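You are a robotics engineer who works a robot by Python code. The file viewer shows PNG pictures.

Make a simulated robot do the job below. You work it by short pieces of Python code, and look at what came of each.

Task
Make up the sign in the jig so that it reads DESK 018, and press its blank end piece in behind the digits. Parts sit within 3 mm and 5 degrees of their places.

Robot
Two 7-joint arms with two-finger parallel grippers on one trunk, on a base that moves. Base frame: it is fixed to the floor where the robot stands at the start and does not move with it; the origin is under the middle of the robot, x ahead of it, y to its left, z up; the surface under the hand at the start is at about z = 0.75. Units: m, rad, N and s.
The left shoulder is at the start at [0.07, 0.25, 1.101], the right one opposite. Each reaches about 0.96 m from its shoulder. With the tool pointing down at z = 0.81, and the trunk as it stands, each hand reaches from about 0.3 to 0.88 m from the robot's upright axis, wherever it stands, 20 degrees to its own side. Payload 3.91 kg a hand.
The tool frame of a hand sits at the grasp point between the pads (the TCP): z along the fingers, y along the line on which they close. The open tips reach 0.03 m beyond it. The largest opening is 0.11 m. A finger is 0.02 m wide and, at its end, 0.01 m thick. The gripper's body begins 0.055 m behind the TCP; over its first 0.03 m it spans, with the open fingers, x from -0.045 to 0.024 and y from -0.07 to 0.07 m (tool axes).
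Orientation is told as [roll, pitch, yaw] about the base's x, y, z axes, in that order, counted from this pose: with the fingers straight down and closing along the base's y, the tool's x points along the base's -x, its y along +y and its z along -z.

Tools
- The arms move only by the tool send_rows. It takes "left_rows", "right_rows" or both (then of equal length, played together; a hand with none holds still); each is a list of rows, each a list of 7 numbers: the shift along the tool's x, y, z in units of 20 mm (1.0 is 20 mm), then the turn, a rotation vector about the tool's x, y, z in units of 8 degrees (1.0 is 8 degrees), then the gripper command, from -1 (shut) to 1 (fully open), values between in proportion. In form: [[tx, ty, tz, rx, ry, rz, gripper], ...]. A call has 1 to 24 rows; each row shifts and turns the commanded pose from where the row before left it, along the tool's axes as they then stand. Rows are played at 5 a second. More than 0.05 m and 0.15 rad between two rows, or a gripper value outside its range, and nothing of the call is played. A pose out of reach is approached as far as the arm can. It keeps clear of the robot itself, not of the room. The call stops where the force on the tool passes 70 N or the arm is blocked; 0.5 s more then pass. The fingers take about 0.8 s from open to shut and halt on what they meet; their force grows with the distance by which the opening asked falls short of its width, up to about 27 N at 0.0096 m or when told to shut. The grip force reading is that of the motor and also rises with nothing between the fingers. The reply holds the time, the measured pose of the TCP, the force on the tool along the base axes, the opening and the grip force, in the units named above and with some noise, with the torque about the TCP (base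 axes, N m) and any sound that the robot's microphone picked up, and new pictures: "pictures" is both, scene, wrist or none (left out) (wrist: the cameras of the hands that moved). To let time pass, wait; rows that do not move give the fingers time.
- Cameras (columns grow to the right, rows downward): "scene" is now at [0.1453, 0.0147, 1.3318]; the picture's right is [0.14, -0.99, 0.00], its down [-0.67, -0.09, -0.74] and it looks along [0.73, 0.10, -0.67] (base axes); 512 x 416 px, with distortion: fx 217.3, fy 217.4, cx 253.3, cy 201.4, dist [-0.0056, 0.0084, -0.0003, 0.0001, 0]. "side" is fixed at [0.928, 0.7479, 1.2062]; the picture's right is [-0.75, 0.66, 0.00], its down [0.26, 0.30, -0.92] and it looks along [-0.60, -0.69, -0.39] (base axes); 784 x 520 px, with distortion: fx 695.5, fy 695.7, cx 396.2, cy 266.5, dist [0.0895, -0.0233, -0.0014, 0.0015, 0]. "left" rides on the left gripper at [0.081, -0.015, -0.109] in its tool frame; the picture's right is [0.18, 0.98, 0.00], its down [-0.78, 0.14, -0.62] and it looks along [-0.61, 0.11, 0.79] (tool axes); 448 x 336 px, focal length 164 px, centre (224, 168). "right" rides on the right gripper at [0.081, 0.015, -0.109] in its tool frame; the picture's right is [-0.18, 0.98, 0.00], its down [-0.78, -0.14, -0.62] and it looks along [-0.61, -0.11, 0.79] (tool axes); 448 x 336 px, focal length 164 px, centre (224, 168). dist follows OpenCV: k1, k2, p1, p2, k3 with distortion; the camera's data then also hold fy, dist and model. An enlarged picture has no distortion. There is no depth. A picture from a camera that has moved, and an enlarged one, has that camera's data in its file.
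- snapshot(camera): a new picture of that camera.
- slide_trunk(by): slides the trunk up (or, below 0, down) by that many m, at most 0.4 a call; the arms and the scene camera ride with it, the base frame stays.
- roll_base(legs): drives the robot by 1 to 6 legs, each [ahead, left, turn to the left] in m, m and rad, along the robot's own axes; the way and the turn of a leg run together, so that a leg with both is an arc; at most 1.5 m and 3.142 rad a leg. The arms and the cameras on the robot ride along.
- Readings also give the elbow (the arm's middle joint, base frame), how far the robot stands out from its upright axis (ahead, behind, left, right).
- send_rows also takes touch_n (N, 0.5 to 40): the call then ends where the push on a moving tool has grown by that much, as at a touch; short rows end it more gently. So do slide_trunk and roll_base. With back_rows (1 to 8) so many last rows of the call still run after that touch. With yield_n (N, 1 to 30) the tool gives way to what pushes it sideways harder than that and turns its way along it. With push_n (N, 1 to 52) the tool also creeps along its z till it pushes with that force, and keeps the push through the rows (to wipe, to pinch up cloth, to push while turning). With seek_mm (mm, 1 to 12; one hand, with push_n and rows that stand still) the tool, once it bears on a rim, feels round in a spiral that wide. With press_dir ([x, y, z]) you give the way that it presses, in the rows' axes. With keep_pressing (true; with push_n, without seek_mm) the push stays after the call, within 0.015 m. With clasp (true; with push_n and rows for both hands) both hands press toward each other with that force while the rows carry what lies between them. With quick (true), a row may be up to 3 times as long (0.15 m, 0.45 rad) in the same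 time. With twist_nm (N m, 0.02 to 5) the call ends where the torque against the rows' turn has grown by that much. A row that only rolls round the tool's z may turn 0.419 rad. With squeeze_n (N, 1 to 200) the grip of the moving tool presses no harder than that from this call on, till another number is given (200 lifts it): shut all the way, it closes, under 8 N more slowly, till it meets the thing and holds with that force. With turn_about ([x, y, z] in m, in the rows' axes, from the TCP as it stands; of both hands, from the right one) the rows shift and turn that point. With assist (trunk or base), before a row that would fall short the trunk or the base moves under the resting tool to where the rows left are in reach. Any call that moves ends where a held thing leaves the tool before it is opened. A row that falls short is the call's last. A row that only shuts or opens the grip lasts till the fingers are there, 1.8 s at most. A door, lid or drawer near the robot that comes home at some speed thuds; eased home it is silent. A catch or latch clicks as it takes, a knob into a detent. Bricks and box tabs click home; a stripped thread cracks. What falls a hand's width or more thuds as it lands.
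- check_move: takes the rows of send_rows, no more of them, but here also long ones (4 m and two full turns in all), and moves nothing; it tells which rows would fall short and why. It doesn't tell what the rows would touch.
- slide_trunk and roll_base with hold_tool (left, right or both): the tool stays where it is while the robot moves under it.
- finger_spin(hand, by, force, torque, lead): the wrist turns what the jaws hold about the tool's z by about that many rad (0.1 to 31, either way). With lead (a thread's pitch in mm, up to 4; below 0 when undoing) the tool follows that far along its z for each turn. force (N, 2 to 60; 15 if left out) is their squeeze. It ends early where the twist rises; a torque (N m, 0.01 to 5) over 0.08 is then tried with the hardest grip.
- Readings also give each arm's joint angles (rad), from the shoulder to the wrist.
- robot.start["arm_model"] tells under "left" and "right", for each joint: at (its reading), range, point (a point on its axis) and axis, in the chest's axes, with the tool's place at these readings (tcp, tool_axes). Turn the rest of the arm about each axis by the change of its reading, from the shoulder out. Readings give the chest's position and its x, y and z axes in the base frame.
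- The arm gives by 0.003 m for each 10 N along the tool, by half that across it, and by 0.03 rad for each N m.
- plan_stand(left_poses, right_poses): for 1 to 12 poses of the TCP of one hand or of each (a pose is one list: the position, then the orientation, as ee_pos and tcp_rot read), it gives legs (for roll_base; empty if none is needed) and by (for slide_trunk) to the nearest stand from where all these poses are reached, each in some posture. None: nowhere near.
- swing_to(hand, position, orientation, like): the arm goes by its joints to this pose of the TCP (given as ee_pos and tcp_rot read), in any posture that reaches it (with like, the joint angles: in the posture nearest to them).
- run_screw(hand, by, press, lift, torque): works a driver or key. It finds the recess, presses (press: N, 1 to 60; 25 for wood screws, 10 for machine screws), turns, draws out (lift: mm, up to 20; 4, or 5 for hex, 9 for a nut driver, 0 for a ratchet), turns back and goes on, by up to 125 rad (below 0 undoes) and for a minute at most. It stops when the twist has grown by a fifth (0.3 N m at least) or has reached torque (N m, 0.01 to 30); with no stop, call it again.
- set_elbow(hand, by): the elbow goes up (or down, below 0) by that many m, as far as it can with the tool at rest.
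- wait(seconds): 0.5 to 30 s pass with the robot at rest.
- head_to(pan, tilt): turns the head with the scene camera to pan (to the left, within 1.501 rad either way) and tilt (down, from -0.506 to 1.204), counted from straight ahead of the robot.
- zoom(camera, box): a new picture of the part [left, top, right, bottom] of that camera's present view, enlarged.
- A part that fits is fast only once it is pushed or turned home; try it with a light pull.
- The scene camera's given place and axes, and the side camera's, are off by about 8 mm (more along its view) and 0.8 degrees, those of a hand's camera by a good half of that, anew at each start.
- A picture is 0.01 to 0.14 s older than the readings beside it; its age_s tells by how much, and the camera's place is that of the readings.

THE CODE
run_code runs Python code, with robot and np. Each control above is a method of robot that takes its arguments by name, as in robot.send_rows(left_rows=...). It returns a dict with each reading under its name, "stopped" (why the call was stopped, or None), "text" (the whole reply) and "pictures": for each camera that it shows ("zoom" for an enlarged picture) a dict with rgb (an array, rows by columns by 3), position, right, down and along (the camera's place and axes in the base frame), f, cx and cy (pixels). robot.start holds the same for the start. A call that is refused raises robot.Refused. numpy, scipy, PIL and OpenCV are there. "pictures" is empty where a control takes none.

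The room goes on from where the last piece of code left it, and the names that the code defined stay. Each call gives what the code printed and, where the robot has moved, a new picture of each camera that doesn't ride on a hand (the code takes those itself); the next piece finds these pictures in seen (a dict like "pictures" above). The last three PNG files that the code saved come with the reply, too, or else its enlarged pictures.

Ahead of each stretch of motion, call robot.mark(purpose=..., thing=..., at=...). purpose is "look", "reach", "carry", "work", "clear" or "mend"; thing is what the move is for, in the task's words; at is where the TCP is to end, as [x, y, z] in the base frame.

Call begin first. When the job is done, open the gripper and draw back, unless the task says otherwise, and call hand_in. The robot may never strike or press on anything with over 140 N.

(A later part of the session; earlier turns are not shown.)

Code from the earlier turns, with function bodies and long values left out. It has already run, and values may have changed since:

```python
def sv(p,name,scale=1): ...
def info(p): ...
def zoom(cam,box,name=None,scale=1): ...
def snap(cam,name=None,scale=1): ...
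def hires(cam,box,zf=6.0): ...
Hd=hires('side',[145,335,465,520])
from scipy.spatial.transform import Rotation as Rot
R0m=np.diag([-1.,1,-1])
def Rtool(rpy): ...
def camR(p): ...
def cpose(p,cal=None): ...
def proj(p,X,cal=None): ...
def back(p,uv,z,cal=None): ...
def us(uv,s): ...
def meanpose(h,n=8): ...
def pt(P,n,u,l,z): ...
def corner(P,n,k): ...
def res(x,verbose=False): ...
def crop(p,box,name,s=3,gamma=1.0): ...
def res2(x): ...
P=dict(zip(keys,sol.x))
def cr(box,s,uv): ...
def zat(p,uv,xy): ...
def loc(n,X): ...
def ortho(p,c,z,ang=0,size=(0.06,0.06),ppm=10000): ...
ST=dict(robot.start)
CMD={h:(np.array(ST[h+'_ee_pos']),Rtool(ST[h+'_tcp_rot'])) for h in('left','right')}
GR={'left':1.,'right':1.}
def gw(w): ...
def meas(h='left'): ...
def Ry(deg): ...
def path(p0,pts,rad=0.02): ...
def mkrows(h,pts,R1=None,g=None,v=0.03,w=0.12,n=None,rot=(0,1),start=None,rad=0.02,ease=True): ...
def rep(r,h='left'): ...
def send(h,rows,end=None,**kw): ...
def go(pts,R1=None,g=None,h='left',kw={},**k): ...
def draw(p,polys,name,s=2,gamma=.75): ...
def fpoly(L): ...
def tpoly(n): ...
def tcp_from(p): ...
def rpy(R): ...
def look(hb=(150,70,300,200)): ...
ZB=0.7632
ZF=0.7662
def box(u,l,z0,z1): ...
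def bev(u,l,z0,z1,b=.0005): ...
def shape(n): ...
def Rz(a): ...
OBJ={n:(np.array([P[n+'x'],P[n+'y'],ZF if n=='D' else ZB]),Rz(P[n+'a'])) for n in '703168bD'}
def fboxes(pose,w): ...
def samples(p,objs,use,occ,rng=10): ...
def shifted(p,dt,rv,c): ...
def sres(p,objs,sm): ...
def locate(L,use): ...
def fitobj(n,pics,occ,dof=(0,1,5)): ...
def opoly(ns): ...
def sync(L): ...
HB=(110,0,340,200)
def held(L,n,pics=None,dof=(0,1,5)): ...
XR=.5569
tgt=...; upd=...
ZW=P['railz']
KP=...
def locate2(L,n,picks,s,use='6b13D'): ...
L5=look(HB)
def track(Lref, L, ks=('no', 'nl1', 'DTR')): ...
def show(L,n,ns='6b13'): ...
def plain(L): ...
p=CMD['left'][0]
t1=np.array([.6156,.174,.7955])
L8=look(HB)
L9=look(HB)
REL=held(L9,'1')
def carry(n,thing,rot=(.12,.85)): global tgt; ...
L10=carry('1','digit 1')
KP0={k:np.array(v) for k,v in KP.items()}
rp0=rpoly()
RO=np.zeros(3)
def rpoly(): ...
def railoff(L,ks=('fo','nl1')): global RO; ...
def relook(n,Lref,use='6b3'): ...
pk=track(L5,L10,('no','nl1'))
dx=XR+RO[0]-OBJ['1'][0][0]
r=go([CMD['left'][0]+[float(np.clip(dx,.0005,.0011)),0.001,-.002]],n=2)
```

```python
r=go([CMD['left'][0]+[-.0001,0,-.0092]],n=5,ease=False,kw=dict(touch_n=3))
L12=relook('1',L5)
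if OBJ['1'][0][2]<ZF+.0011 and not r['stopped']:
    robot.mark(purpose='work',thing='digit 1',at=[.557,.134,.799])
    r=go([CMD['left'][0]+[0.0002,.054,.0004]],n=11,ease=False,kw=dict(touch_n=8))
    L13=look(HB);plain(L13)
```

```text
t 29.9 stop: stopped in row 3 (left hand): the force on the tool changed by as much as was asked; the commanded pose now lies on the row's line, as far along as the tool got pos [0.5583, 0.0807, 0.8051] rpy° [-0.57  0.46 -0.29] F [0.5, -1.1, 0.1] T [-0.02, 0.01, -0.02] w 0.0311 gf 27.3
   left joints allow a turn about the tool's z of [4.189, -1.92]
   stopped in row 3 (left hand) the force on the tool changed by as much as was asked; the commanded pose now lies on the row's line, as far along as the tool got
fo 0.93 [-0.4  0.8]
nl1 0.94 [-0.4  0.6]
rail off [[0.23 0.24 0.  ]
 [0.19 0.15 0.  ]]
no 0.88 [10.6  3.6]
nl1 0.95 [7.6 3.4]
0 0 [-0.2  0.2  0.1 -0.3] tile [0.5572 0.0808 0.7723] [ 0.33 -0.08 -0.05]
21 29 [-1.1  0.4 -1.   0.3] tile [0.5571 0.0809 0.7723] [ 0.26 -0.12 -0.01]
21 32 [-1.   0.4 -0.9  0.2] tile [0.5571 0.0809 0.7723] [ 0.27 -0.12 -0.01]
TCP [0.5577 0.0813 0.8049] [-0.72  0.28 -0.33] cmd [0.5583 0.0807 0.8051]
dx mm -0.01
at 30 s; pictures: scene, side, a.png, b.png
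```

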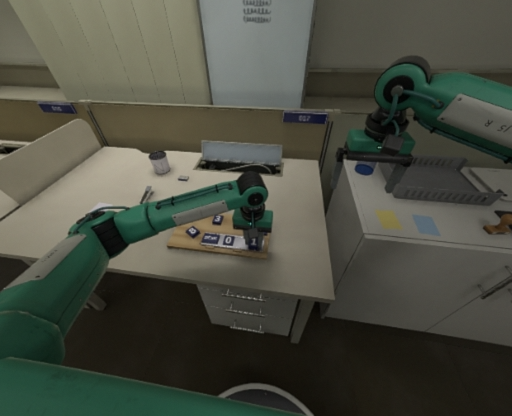

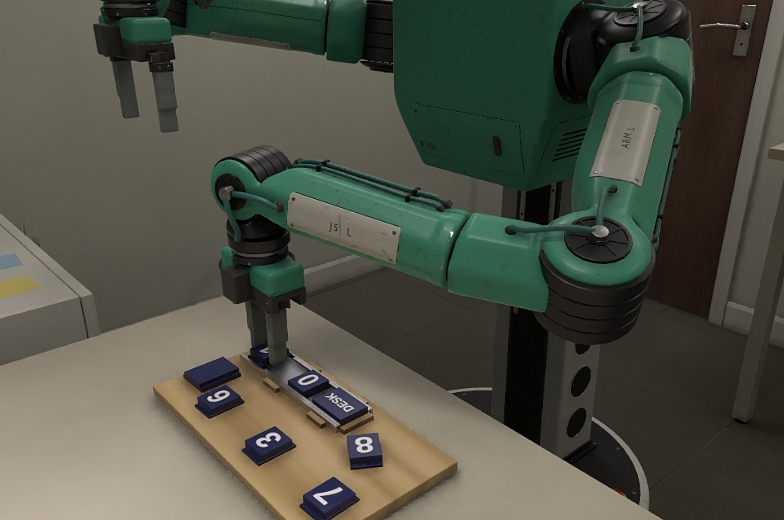

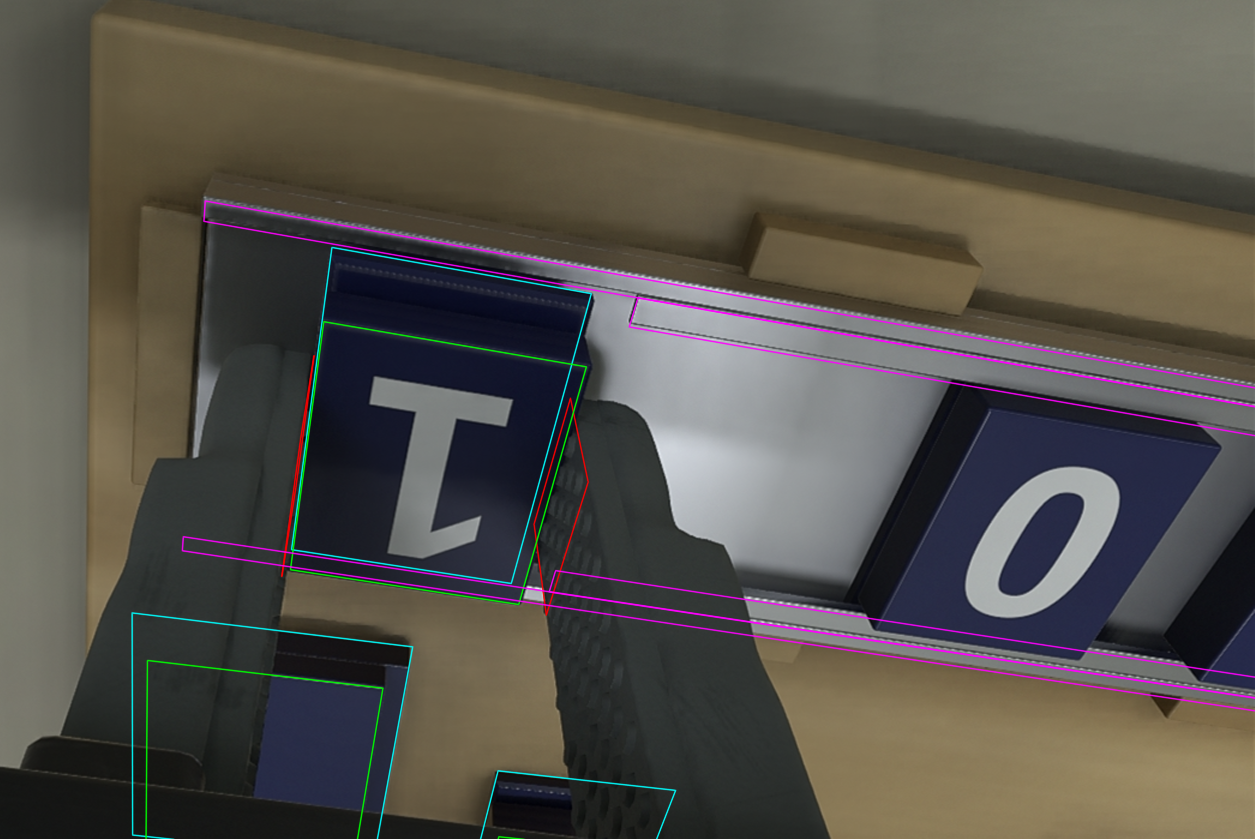

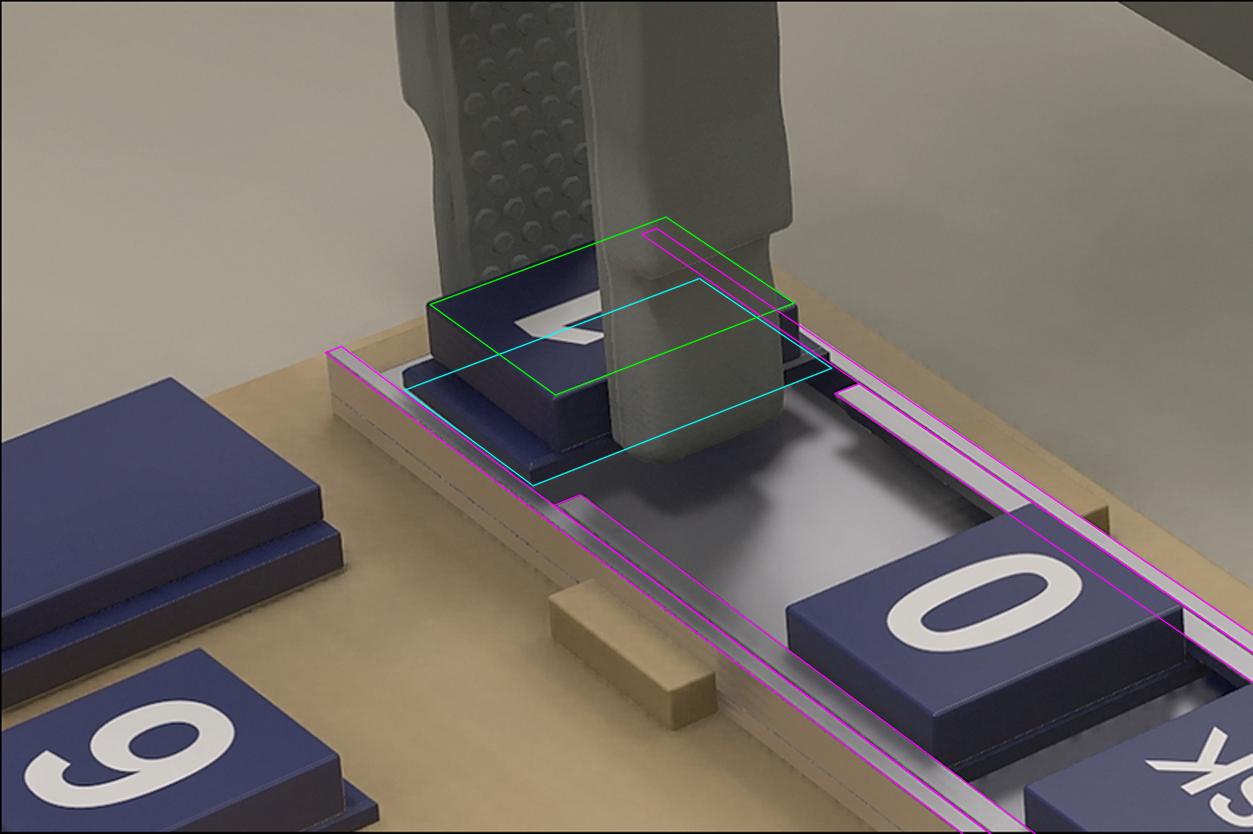

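```python
e=Rot.from_matrix(R0m@REL[1]).as_euler('xyz'); RT=Rtool([-e[0]*.7,-e[1]*.7,-e[2]*.7+.001])
CMD['left']=(np.array([.5585,.0824,.8046]),RT)
def send(h,rows,end=None,**kw):
    p0,Ra=CMD[h]
    r=robot.send_rows(**{h+'_rows':rows},**kw); ST.update(r); GR[h]=rows[-1][6]
    if r['stopped']:
        d=end[0]-p0; k=(meas(h)[0]+[.0005,.0012,-.0003]-p0)@d/max(d@d,1e-12); CMD[h]=(p0+d*np.clip(k,0,1),end[1])
    else: CMD[h]=end
    rep(r,h); return r
r=go([CMD['left'][0]+[-.0003,0,-.002],CMD['left'][0]+[-.0004,0,-.0076]],n=4,ease=False,kw=dict(touch_n=4))
L12=relook('1',L5)
if OBJ['1'][0][2]<ZF+.0011:
    robot.mark(purpose='work',thing='digit 1',at=[.557,.134,.799])
    r=go([CMD['left'][0]+[0.,.054,0 if r['stopped'] else .0004]],n=11,ease=False,kw=dict(touch_n=8))
    L13=look(HB);plain(L13)
```

```text
t 31.6 stop: stopped in row 4 (left hand): the force on the tool changed by as much as was asked; the commanded pose now lies on the row's line, as far along as the tool got pos [0.5585, 0.0802, 0.7991] rpy° [-0.57  0.46 -0.29] F [-0.5, 0.4, -0.4] T [-0.01, -0.02, 0.0] w 0.0311 gf 27.0
   left joints allow a turn about the tool's z of [4.189, -1.92]
   stopped in row 4 (left hand) the force on the tool changed by as much as was asked; the commanded pose now lies on the row's line, as far along as the tool got
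fo 0.93 [-1.4  1.4]
nl1 0.91 [-0.8  1.4]
rail off [[0.51 0.32 0.  ]
 [0.43 0.37 0.  ]]
no 0.81 [ 2.2 -1.2]
nl1 0.95 [-1. -2.]
0 0 [-0.1 -0.   0.1  0. ] tile [0.557  0.0798 0.7662] [ 0.4  -0.03 -0.06]
19 14 [-0.4 -0.2 -0.9  0. ] tile [0.5569 0.0799 0.7664] [ 0.4  -0.13  0.01]
20 12 [-0.7 -0.5 -1.2  0.2] tile [0.5569 0.08   0.7664] [ 0.38 -0.1   0.08]
TCP [0.5575 0.0803 0.7989] [-0.61  0.3  -0.24] cmd [0.5582 0.0824 0.7988]
dx mm -0.45
t 34.3 stop: None pos [0.5589, 0.1346, 0.8002] rpy° [-0.57  0.46 -0.29] F [-0.2, -0.2, -1.3] T [0.0, -0.01, 0.0] w 0.0311 gf 27.2
   left joints allow a turn about the tool's z of [4.189, -2.094]
at 34 s; pictures: scene, side, a.png, b.png
```

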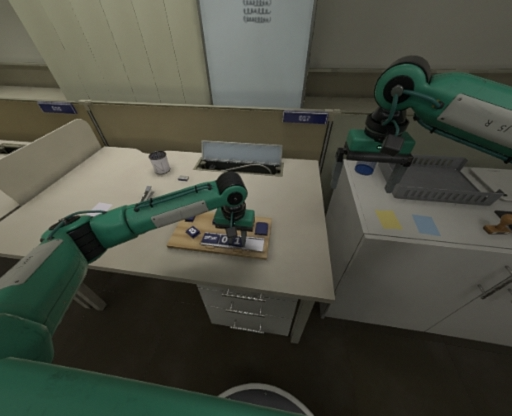

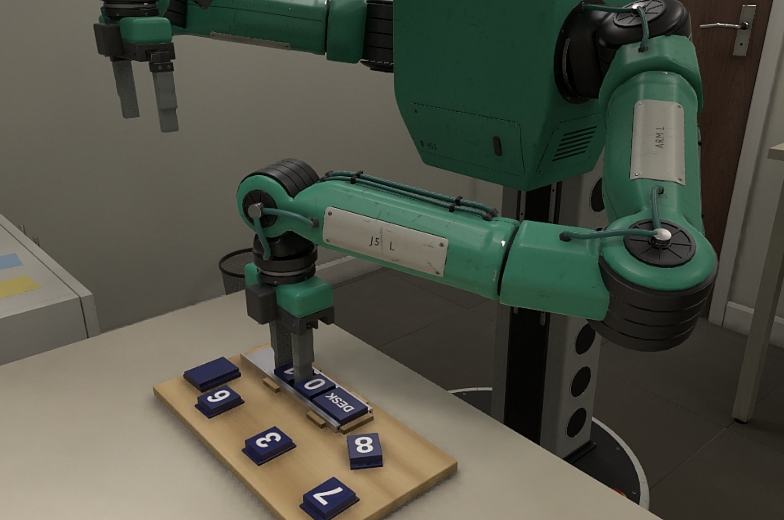

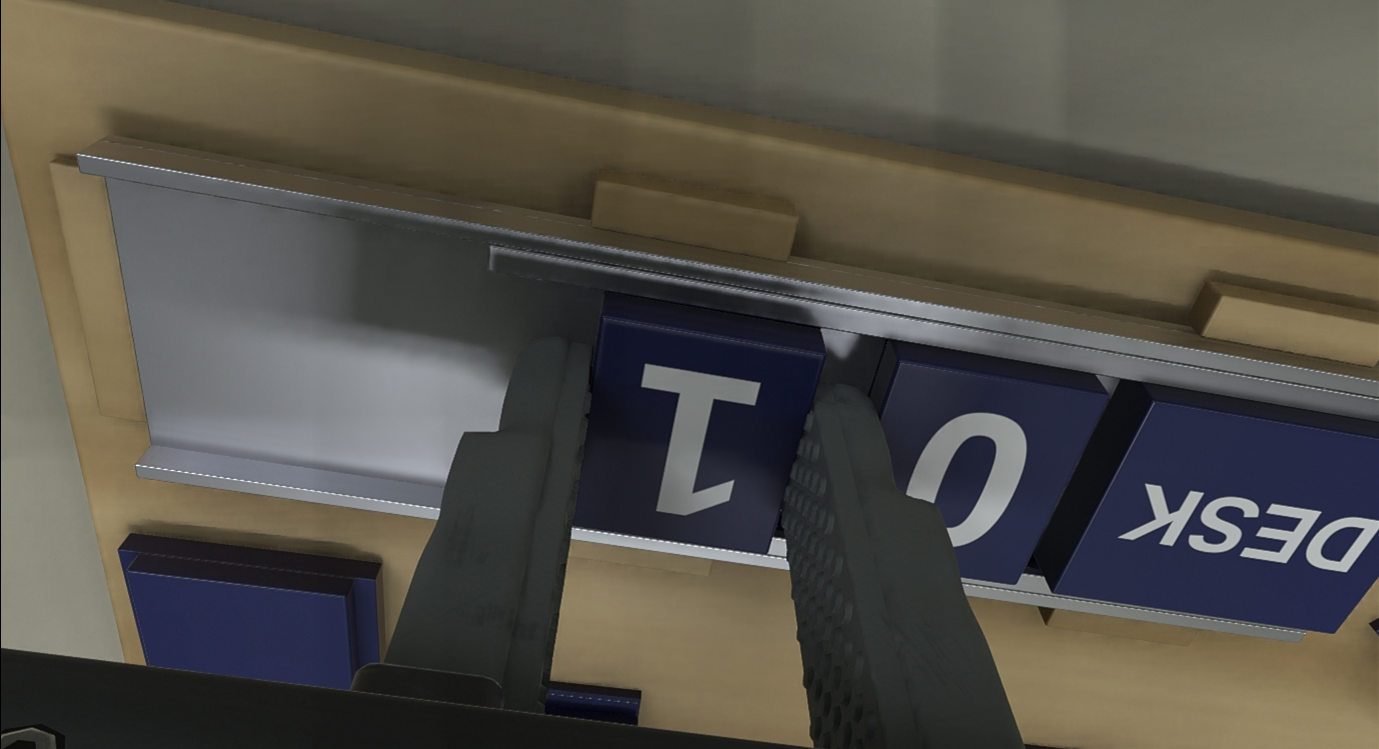

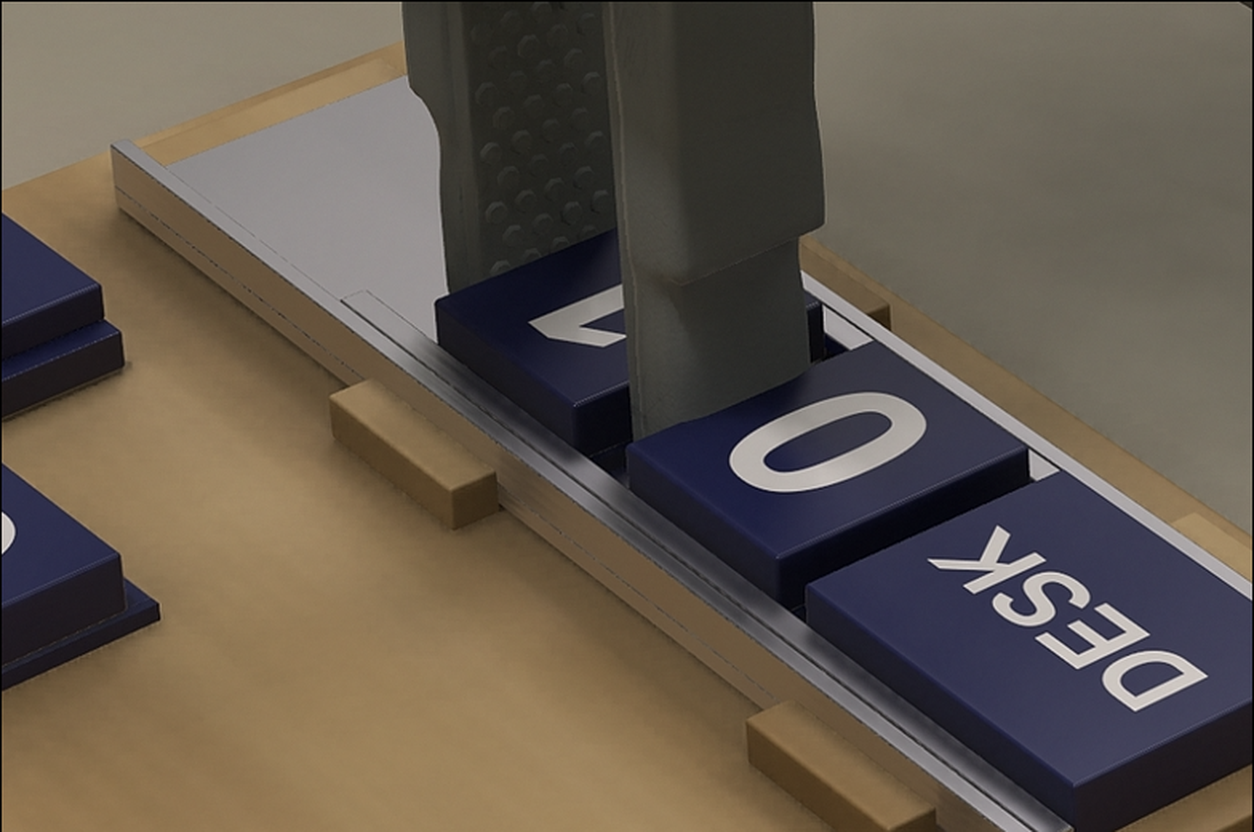

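```python
OBJ['0']=(np.array([XR,.179,ZF]),Rz(0));OBJ['1']=(np.array([XR,.134,ZF]),Rz(0))
p=CMD['left'][0]
robot.mark(purpose='clear',thing='digit 1',at=(p+[0,0,.02]).tolist())
r=send('left',[[0,0,0,0,0,0,gw(.037)]],CMD['left'])
t8=np.array([.5805,.2973,.795])
robot.mark(purpose='reach',thing='digit 8',at=[.58,.296,.7955])
rows,end,g=mkrows('left',[p+[0,0,.036],t8+[0,0,.04],t8+[0,0,.016]],Ry(57.8),w=.145,v=.025,rot=(.13,.92),rad=.016)
for q in rows[5:]: q[6]=gw(.041)
r=send('left',rows,end)
L14=look(HB);locate(L14,'378')
draw(L14['hv'],fpoly(L14)+opoly('378D')+rpoly(),'a.png',1);draw(L14['d'],fpoly(L14)+opoly('8'),'b.png',1.5);print(CMD['left'][0])
```

```text
t 34.9 stop: None pos [0.5588, 0.1344, 0.8003] rpy° [-0.57  0.46 -0.29] F [0.0, 0.5, 0.5] T [0.0, 0.0, -0.01] w 0.0372 gf 0.0
   left_mean force [-0.02, -0.4, -0.42]
   right_mean force [0.4, 0.03, -0.09]
   left joints allow a turn about the tool's z of [4.189, -2.094]
t 37.9 stop: None pos [0.5787, 0.2988, 0.8114] rpy° [ 0.06 -0.23 57.87] F [0.2, 0.6, -0.8] T [0.02, 0.01, 0.0] w 0.041 gf 0.0
   left joints allow a turn about the tool's z of [4.712, -1.222]
n 108 mad 0.31 shift mm [-1.59 -0.05  0.93] deg [ 0.03  0.02 -0.08] TCP [0.5799 0.2983 0.8119] [ 0.1  -0.38 57.93]
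[0.5805 0.2973 0.811 ]
at 38 s; pictures: scene, side, a.png, b.png
```

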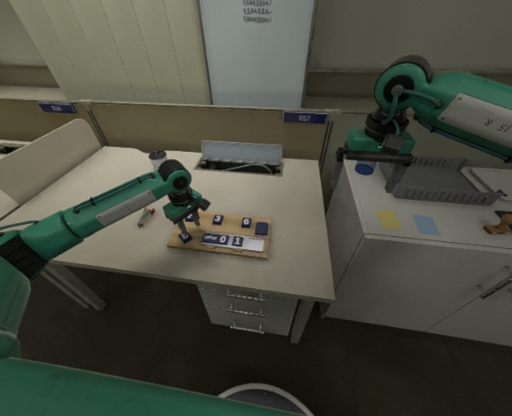

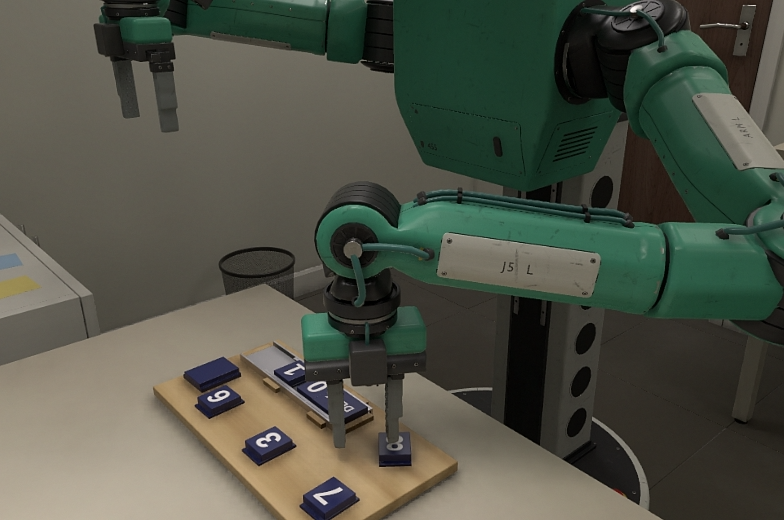

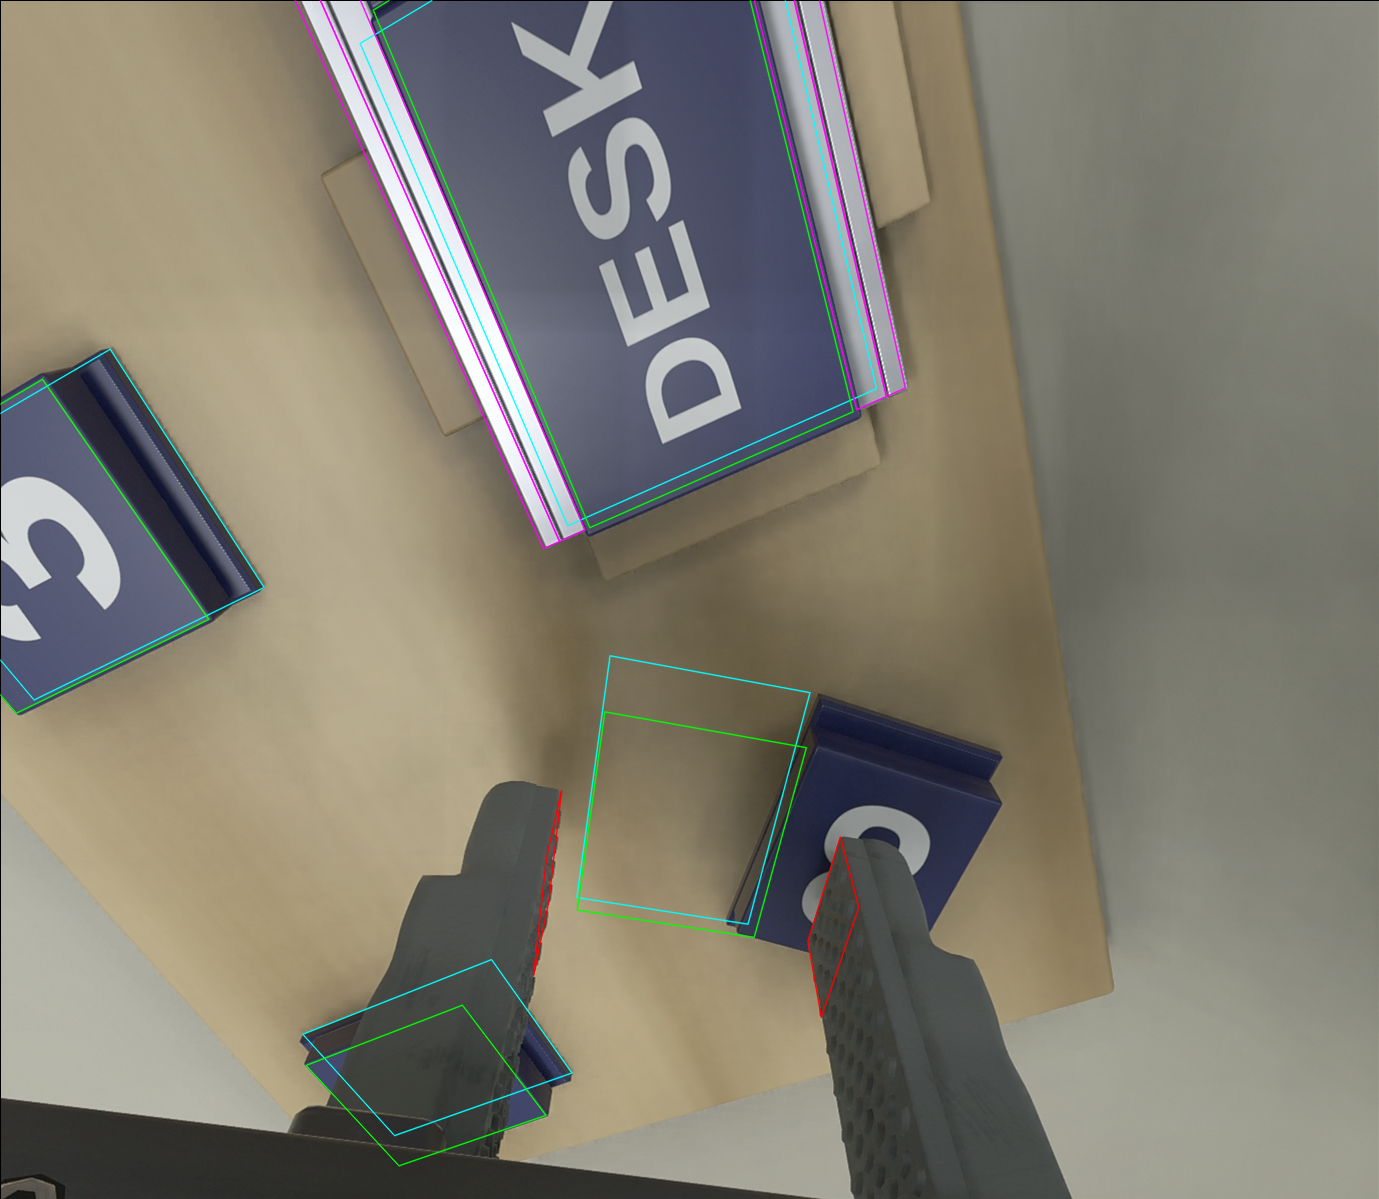

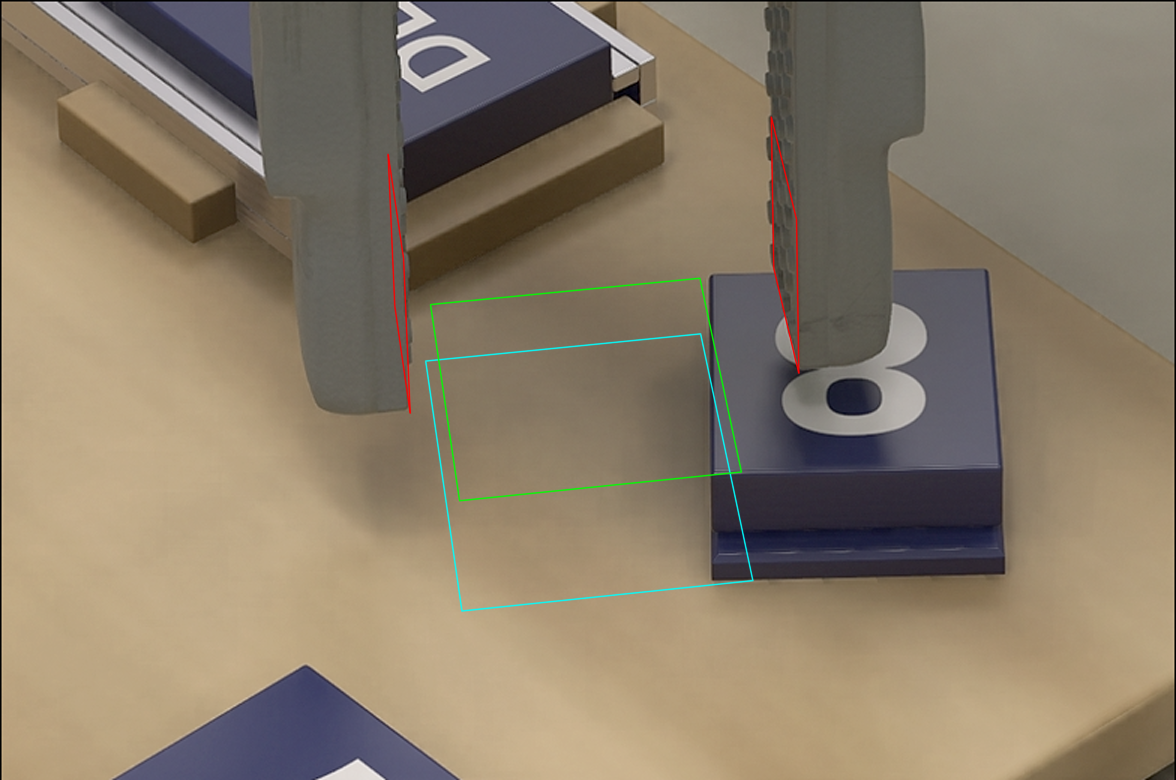

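```python
cs=[back(L14['d'],us(uv,1.5),P['tz']) for uv in[(713,470),(1001,466),(988,269),(710,275)]] # TR TL BL BR
m=sum(cs)/4;u=cs[0]+cs[1]-cs[2]-cs[3];print(m,np.degrees(np.arctan2(u[1],u[0])))
OBJ['8']=(np.array([m[0],m[1],ZB]),Rz(np.arctan2(u[1],u[0])))
OBJ['8']=fitobj('8',[L14['hv'],L14['d']],fboxes(L14['pose'],L14['w']))
print(r['text'])
Hd2=hires('side',[145,335,465,520]);draw(Hd2,opoly('7368bD01')+rpoly(),'a.png',1)
```

```text
[0.55529532 0.31323641 0.77405355] 50.575827752550936
8 [83, 112] mad 0.73 [0.5554 0.3135 0.7632] [ 0.   0.  50.3]
time_s: 37.9
left_ee_pos: [0.5787, 0.2988, 0.8114]
left_tcp_rot: [0.001, -0.004, 1.01]
left_force: [0.2, 0.6, -0.8]
left_torque: [0.02, 0.01, 0.0]
left_grip_width: 0.041
left_grasp_force: 0.0
left_joint angles: [1.007, 0.873, -1.058, 1.778, 1.23, -1.696, 1.801]
left_elbow: [0.3063, 0.5435, 0.9638]
right_ee_pos: [0.5635, -0.1702, 1.0499]
right_tcp_rot: [-0.001, 0.002, 0.0]
right_force: [-0.5, 0.7, 0.1]
right_torque: [0.03, 0.02, 0.02]
right_grip_width: 0.1102
right_grasp_force: 0.0
right_joint angles: [1.74, 0.682, -1.419, 1.782, -1.386, 1.792, -2.012]
right_elbow: [0.3875, -0.4876, 1.1559]
left joints allow a turn about the tool's z of: [4.712, -1.222]
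trunk travel left (down, up): [-0.536, 0.404]
robot x, y, heading: [0.0022, -0.0013, 0.001]
stands out: [0.64, 0.29, 0.631, 0.562]
chest position: [0.0057, 0.0005, 1.098]
chest axes: [[1.0, 0.0, -0.004], [0.0, 1.0, -0.0004], [0.004, 0.0004, 1.0]]
head pan, tilt: [0.138, 0.733]
at 38 s; pictures: a.png
```

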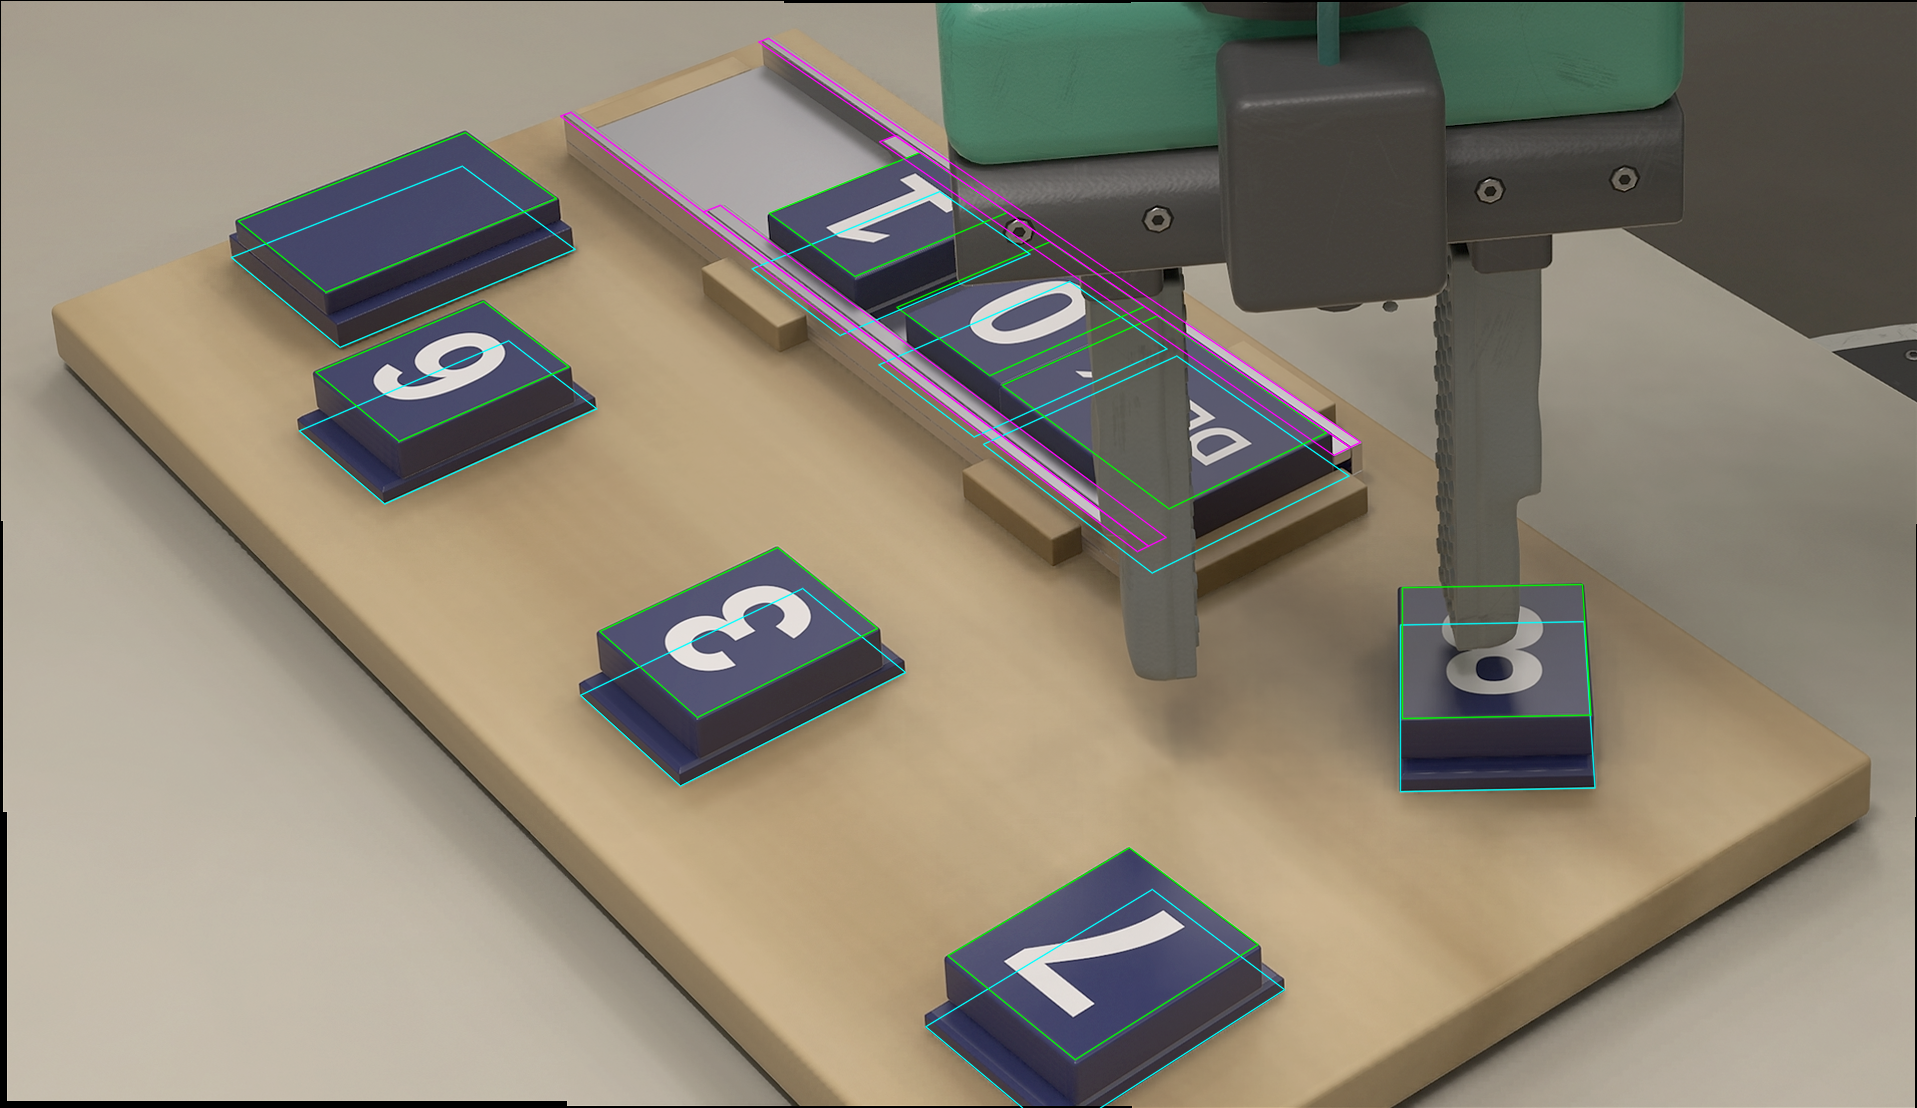

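```python
t8=np.array([.5558,.3138,.795])
robot.mark(purpose='reach',thing='digit 8',at=[.5554,.3135,.7955])
r=go([t8+[0,0,.016]],Ry(50.3),v=.012)
L15=look(HB);locate(L15,'378');t,R=fitobj('8',[L15['d']],fboxes(L15['pose'],L15['w']))
d=L15['pose'][1].T@(OBJ['8'][0]-L15['pose'][0]);print(d)
draw(L15['hv'],fpoly(L15)+opoly('378D')+rpoly(),'a.png',1);draw(L15['d'],fpoly(L15)+opoly('8'),'b.png',1.5)
ok=len(samples(L15['d'],OBJ,'8',fboxes(L15['pose'],L15['w']),4))>50 and abs(d[1])<.0025
if ok:
    r=go([t8+L15['pose'][1]@[d[0]*.5,d[1]*.5,0]],n=4,kw=dict(touch_n=5))
    assert not r['stopped']
    r=send('left',[[0,0,0,0,0,0,-1]],CMD['left'])
    L16=look(HB);locate(L16,'378');REL=held(L16,'8');print(CMD['left'][0])
    draw(L16['hv'],fpoly(L16)+opoly('378D')+rpoly(),'a.png',1);draw(L16['d'],fpoly(L16)+opoly('8'),'b.png',1.5)
```

```text
t 39.3 stop: None pos [0.5558, 0.3135, 0.8115] rpy° [-0.17 -0.11 50.13] F [-0.7, 0.6, 0.0] T [-0.03, -0.01, -0.02] w 0.041 gf 0.0
   left joints allow a turn about the tool's z of [4.712, -1.396]
n 175 mad 0.25 shift mm [-1.63  0.09  0.42] deg [ 0.03  0.03 -0.07] TCP [0.5557 0.3134 0.8112] [-0.18 -0.16 50.03]
8 [113] mad 0.49 [0.5554 0.3131 0.7632] [ 0.    0.   50.66]
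[0.00025783 0.00036843 0.0479798 ]
t 40.4 stop: None pos [0.5567, 0.3145, 0.7964] rpy° [-0.17 -0.11 50.13] F [0.0, -0.6, 0.6] T [-0.02, -0.03, 0.0] w 0.041 gf 0.1
   left joints allow a turn about the tool's z of [4.712, -1.396]
t 41.0 stop: None pos [0.5567, 0.3147, 0.7964] rpy° [-0.06 -0.11 50.13] F [0.5, -0.1, 0.5] T [-0.02, -0.01, 0.0] w 0.0309 gf 26.9
   left_mean force [0.17, 0.01, 0.07]
   right_mean force [-0.01, 0.18, -0.04]
   left joints allow a turn about the tool's z of [4.712, -1.396]
n 87 mad 0.15 shift mm [-0.95  0.28 -0.63] deg [ 0.   -0.01  0.03] TCP [0.5558 0.3142 0.7954] [-1.000e-02 -1.400e-01  5.011e+01]
8 [71, 60] mad 0.26 [0.5554 0.3134 0.7632] [ 0.    0.   50.19]
in tool [ 0.95 -0.24 32.15] [0.01 0.14 0.08]
[0.55557601 0.31381955 0.79499906]
at 41 s; pictures: scene, side, a.png, b.png
```

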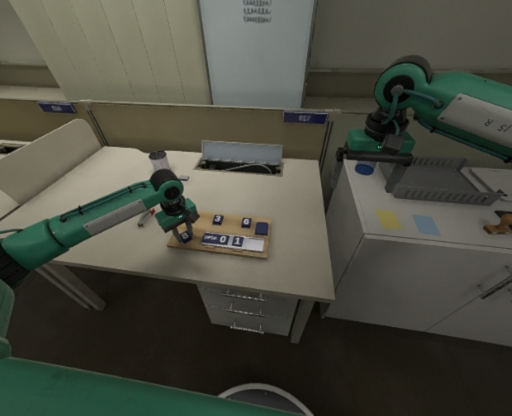

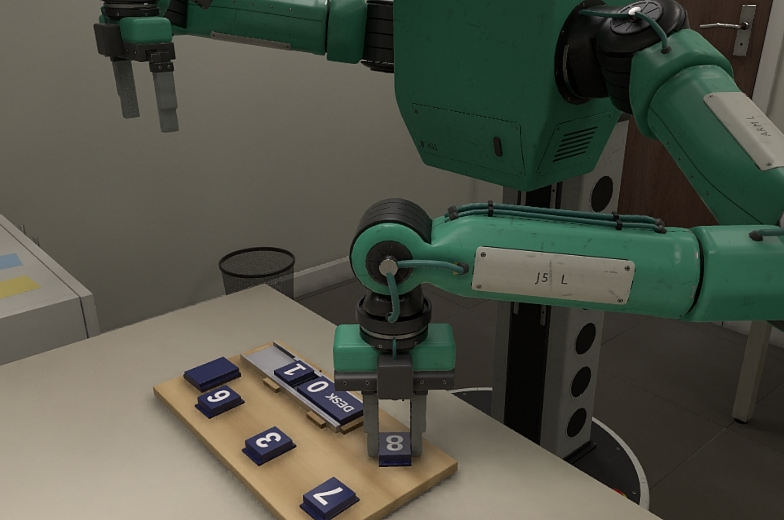

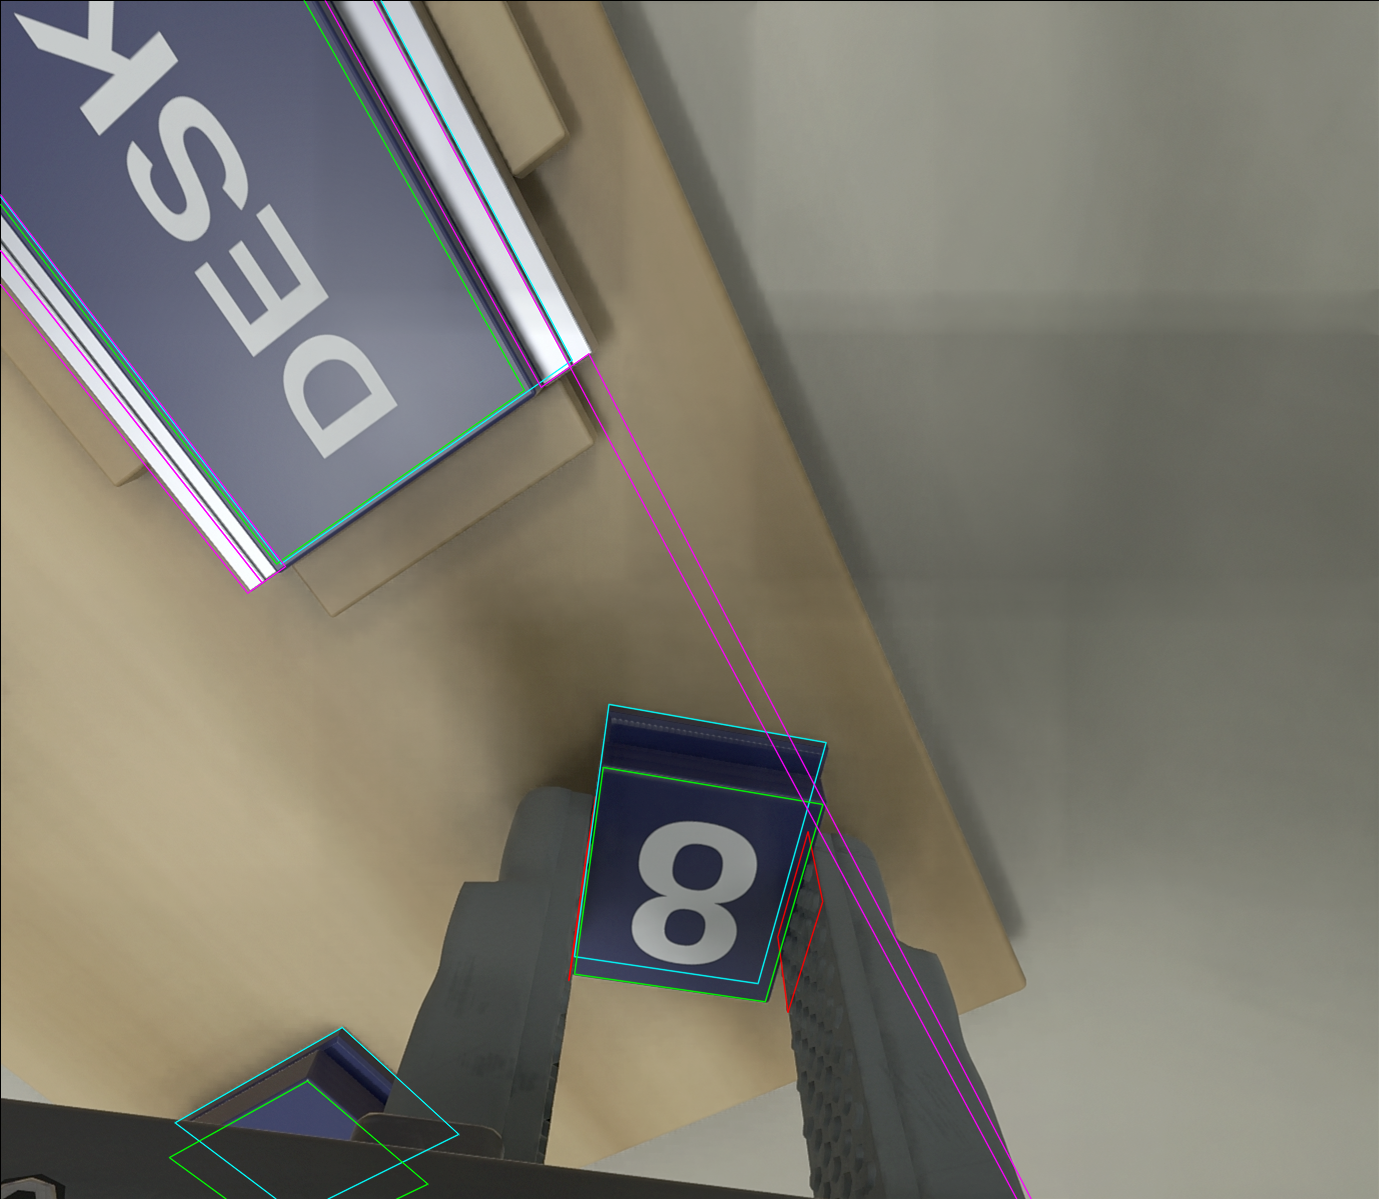

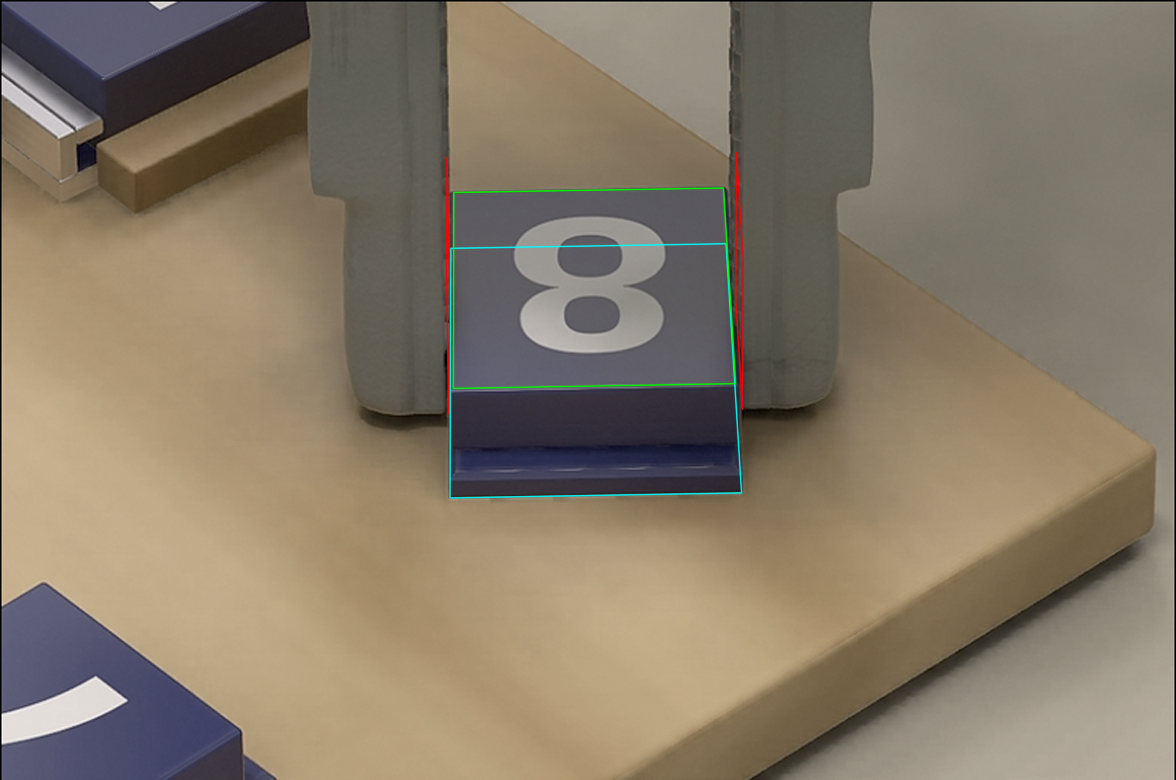

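```python
RT=Rtool([0,-.001,0])
tgt=np.array([XR,.081,ZF])-RT@REL[0]
robot.mark(purpose='carry',thing='digit 8',at=tgt.tolist())
p=CMD['left'][0]
r=go([p+[0,0,.044],tgt+[0,0,.041],tgt+[0,0,.0105]],RT,v=.028,w=.145,rot=(.08,.82),rad=.018)
L17=relook('8',L5)
```

```text
t 44.4 stop: None pos [0.5582, 0.0784, 0.8099] rpy° [ 0.    0.11 -0.11] F [-0.1, -0.3, 0.0] T [-0.03, -0.01, 0.04] w 0.0309 gf 26.8
   left joints allow a turn about the tool's z of [4.189, -1.92]
fo 0.93 [1.6 1.2]
nl1 0.96 [1.8 1.2]
rail off [[-0.    0.66  0.  ]
 [-0.01  0.65  0.  ]]
no 0.86 [ 6.8 -1.4]
nl1 0.95 [ 5.6 -0.6]
0 0 [-0.1  0.3  0.1 -0.3] tile [0.5573 0.0773 0.7767] [-0.02  0.13 -0.02]
34 33 [-3.5  1.  -4.   0.3] tile [0.557  0.0778 0.7771] [0.04 0.08 0.06]
39 33 [-3.6  0.9 -4.1  0.2] tile [0.557  0.0778 0.7771] [0.05 0.07 0.06]
TCP [0.5579 0.078  0.8092] [ 0.04 -0.07 -0.02] cmd [0.5578 0.0812 0.8089]
dx mm 0.11
at 44 s; pictures: scene, side, a.png, b.png
```

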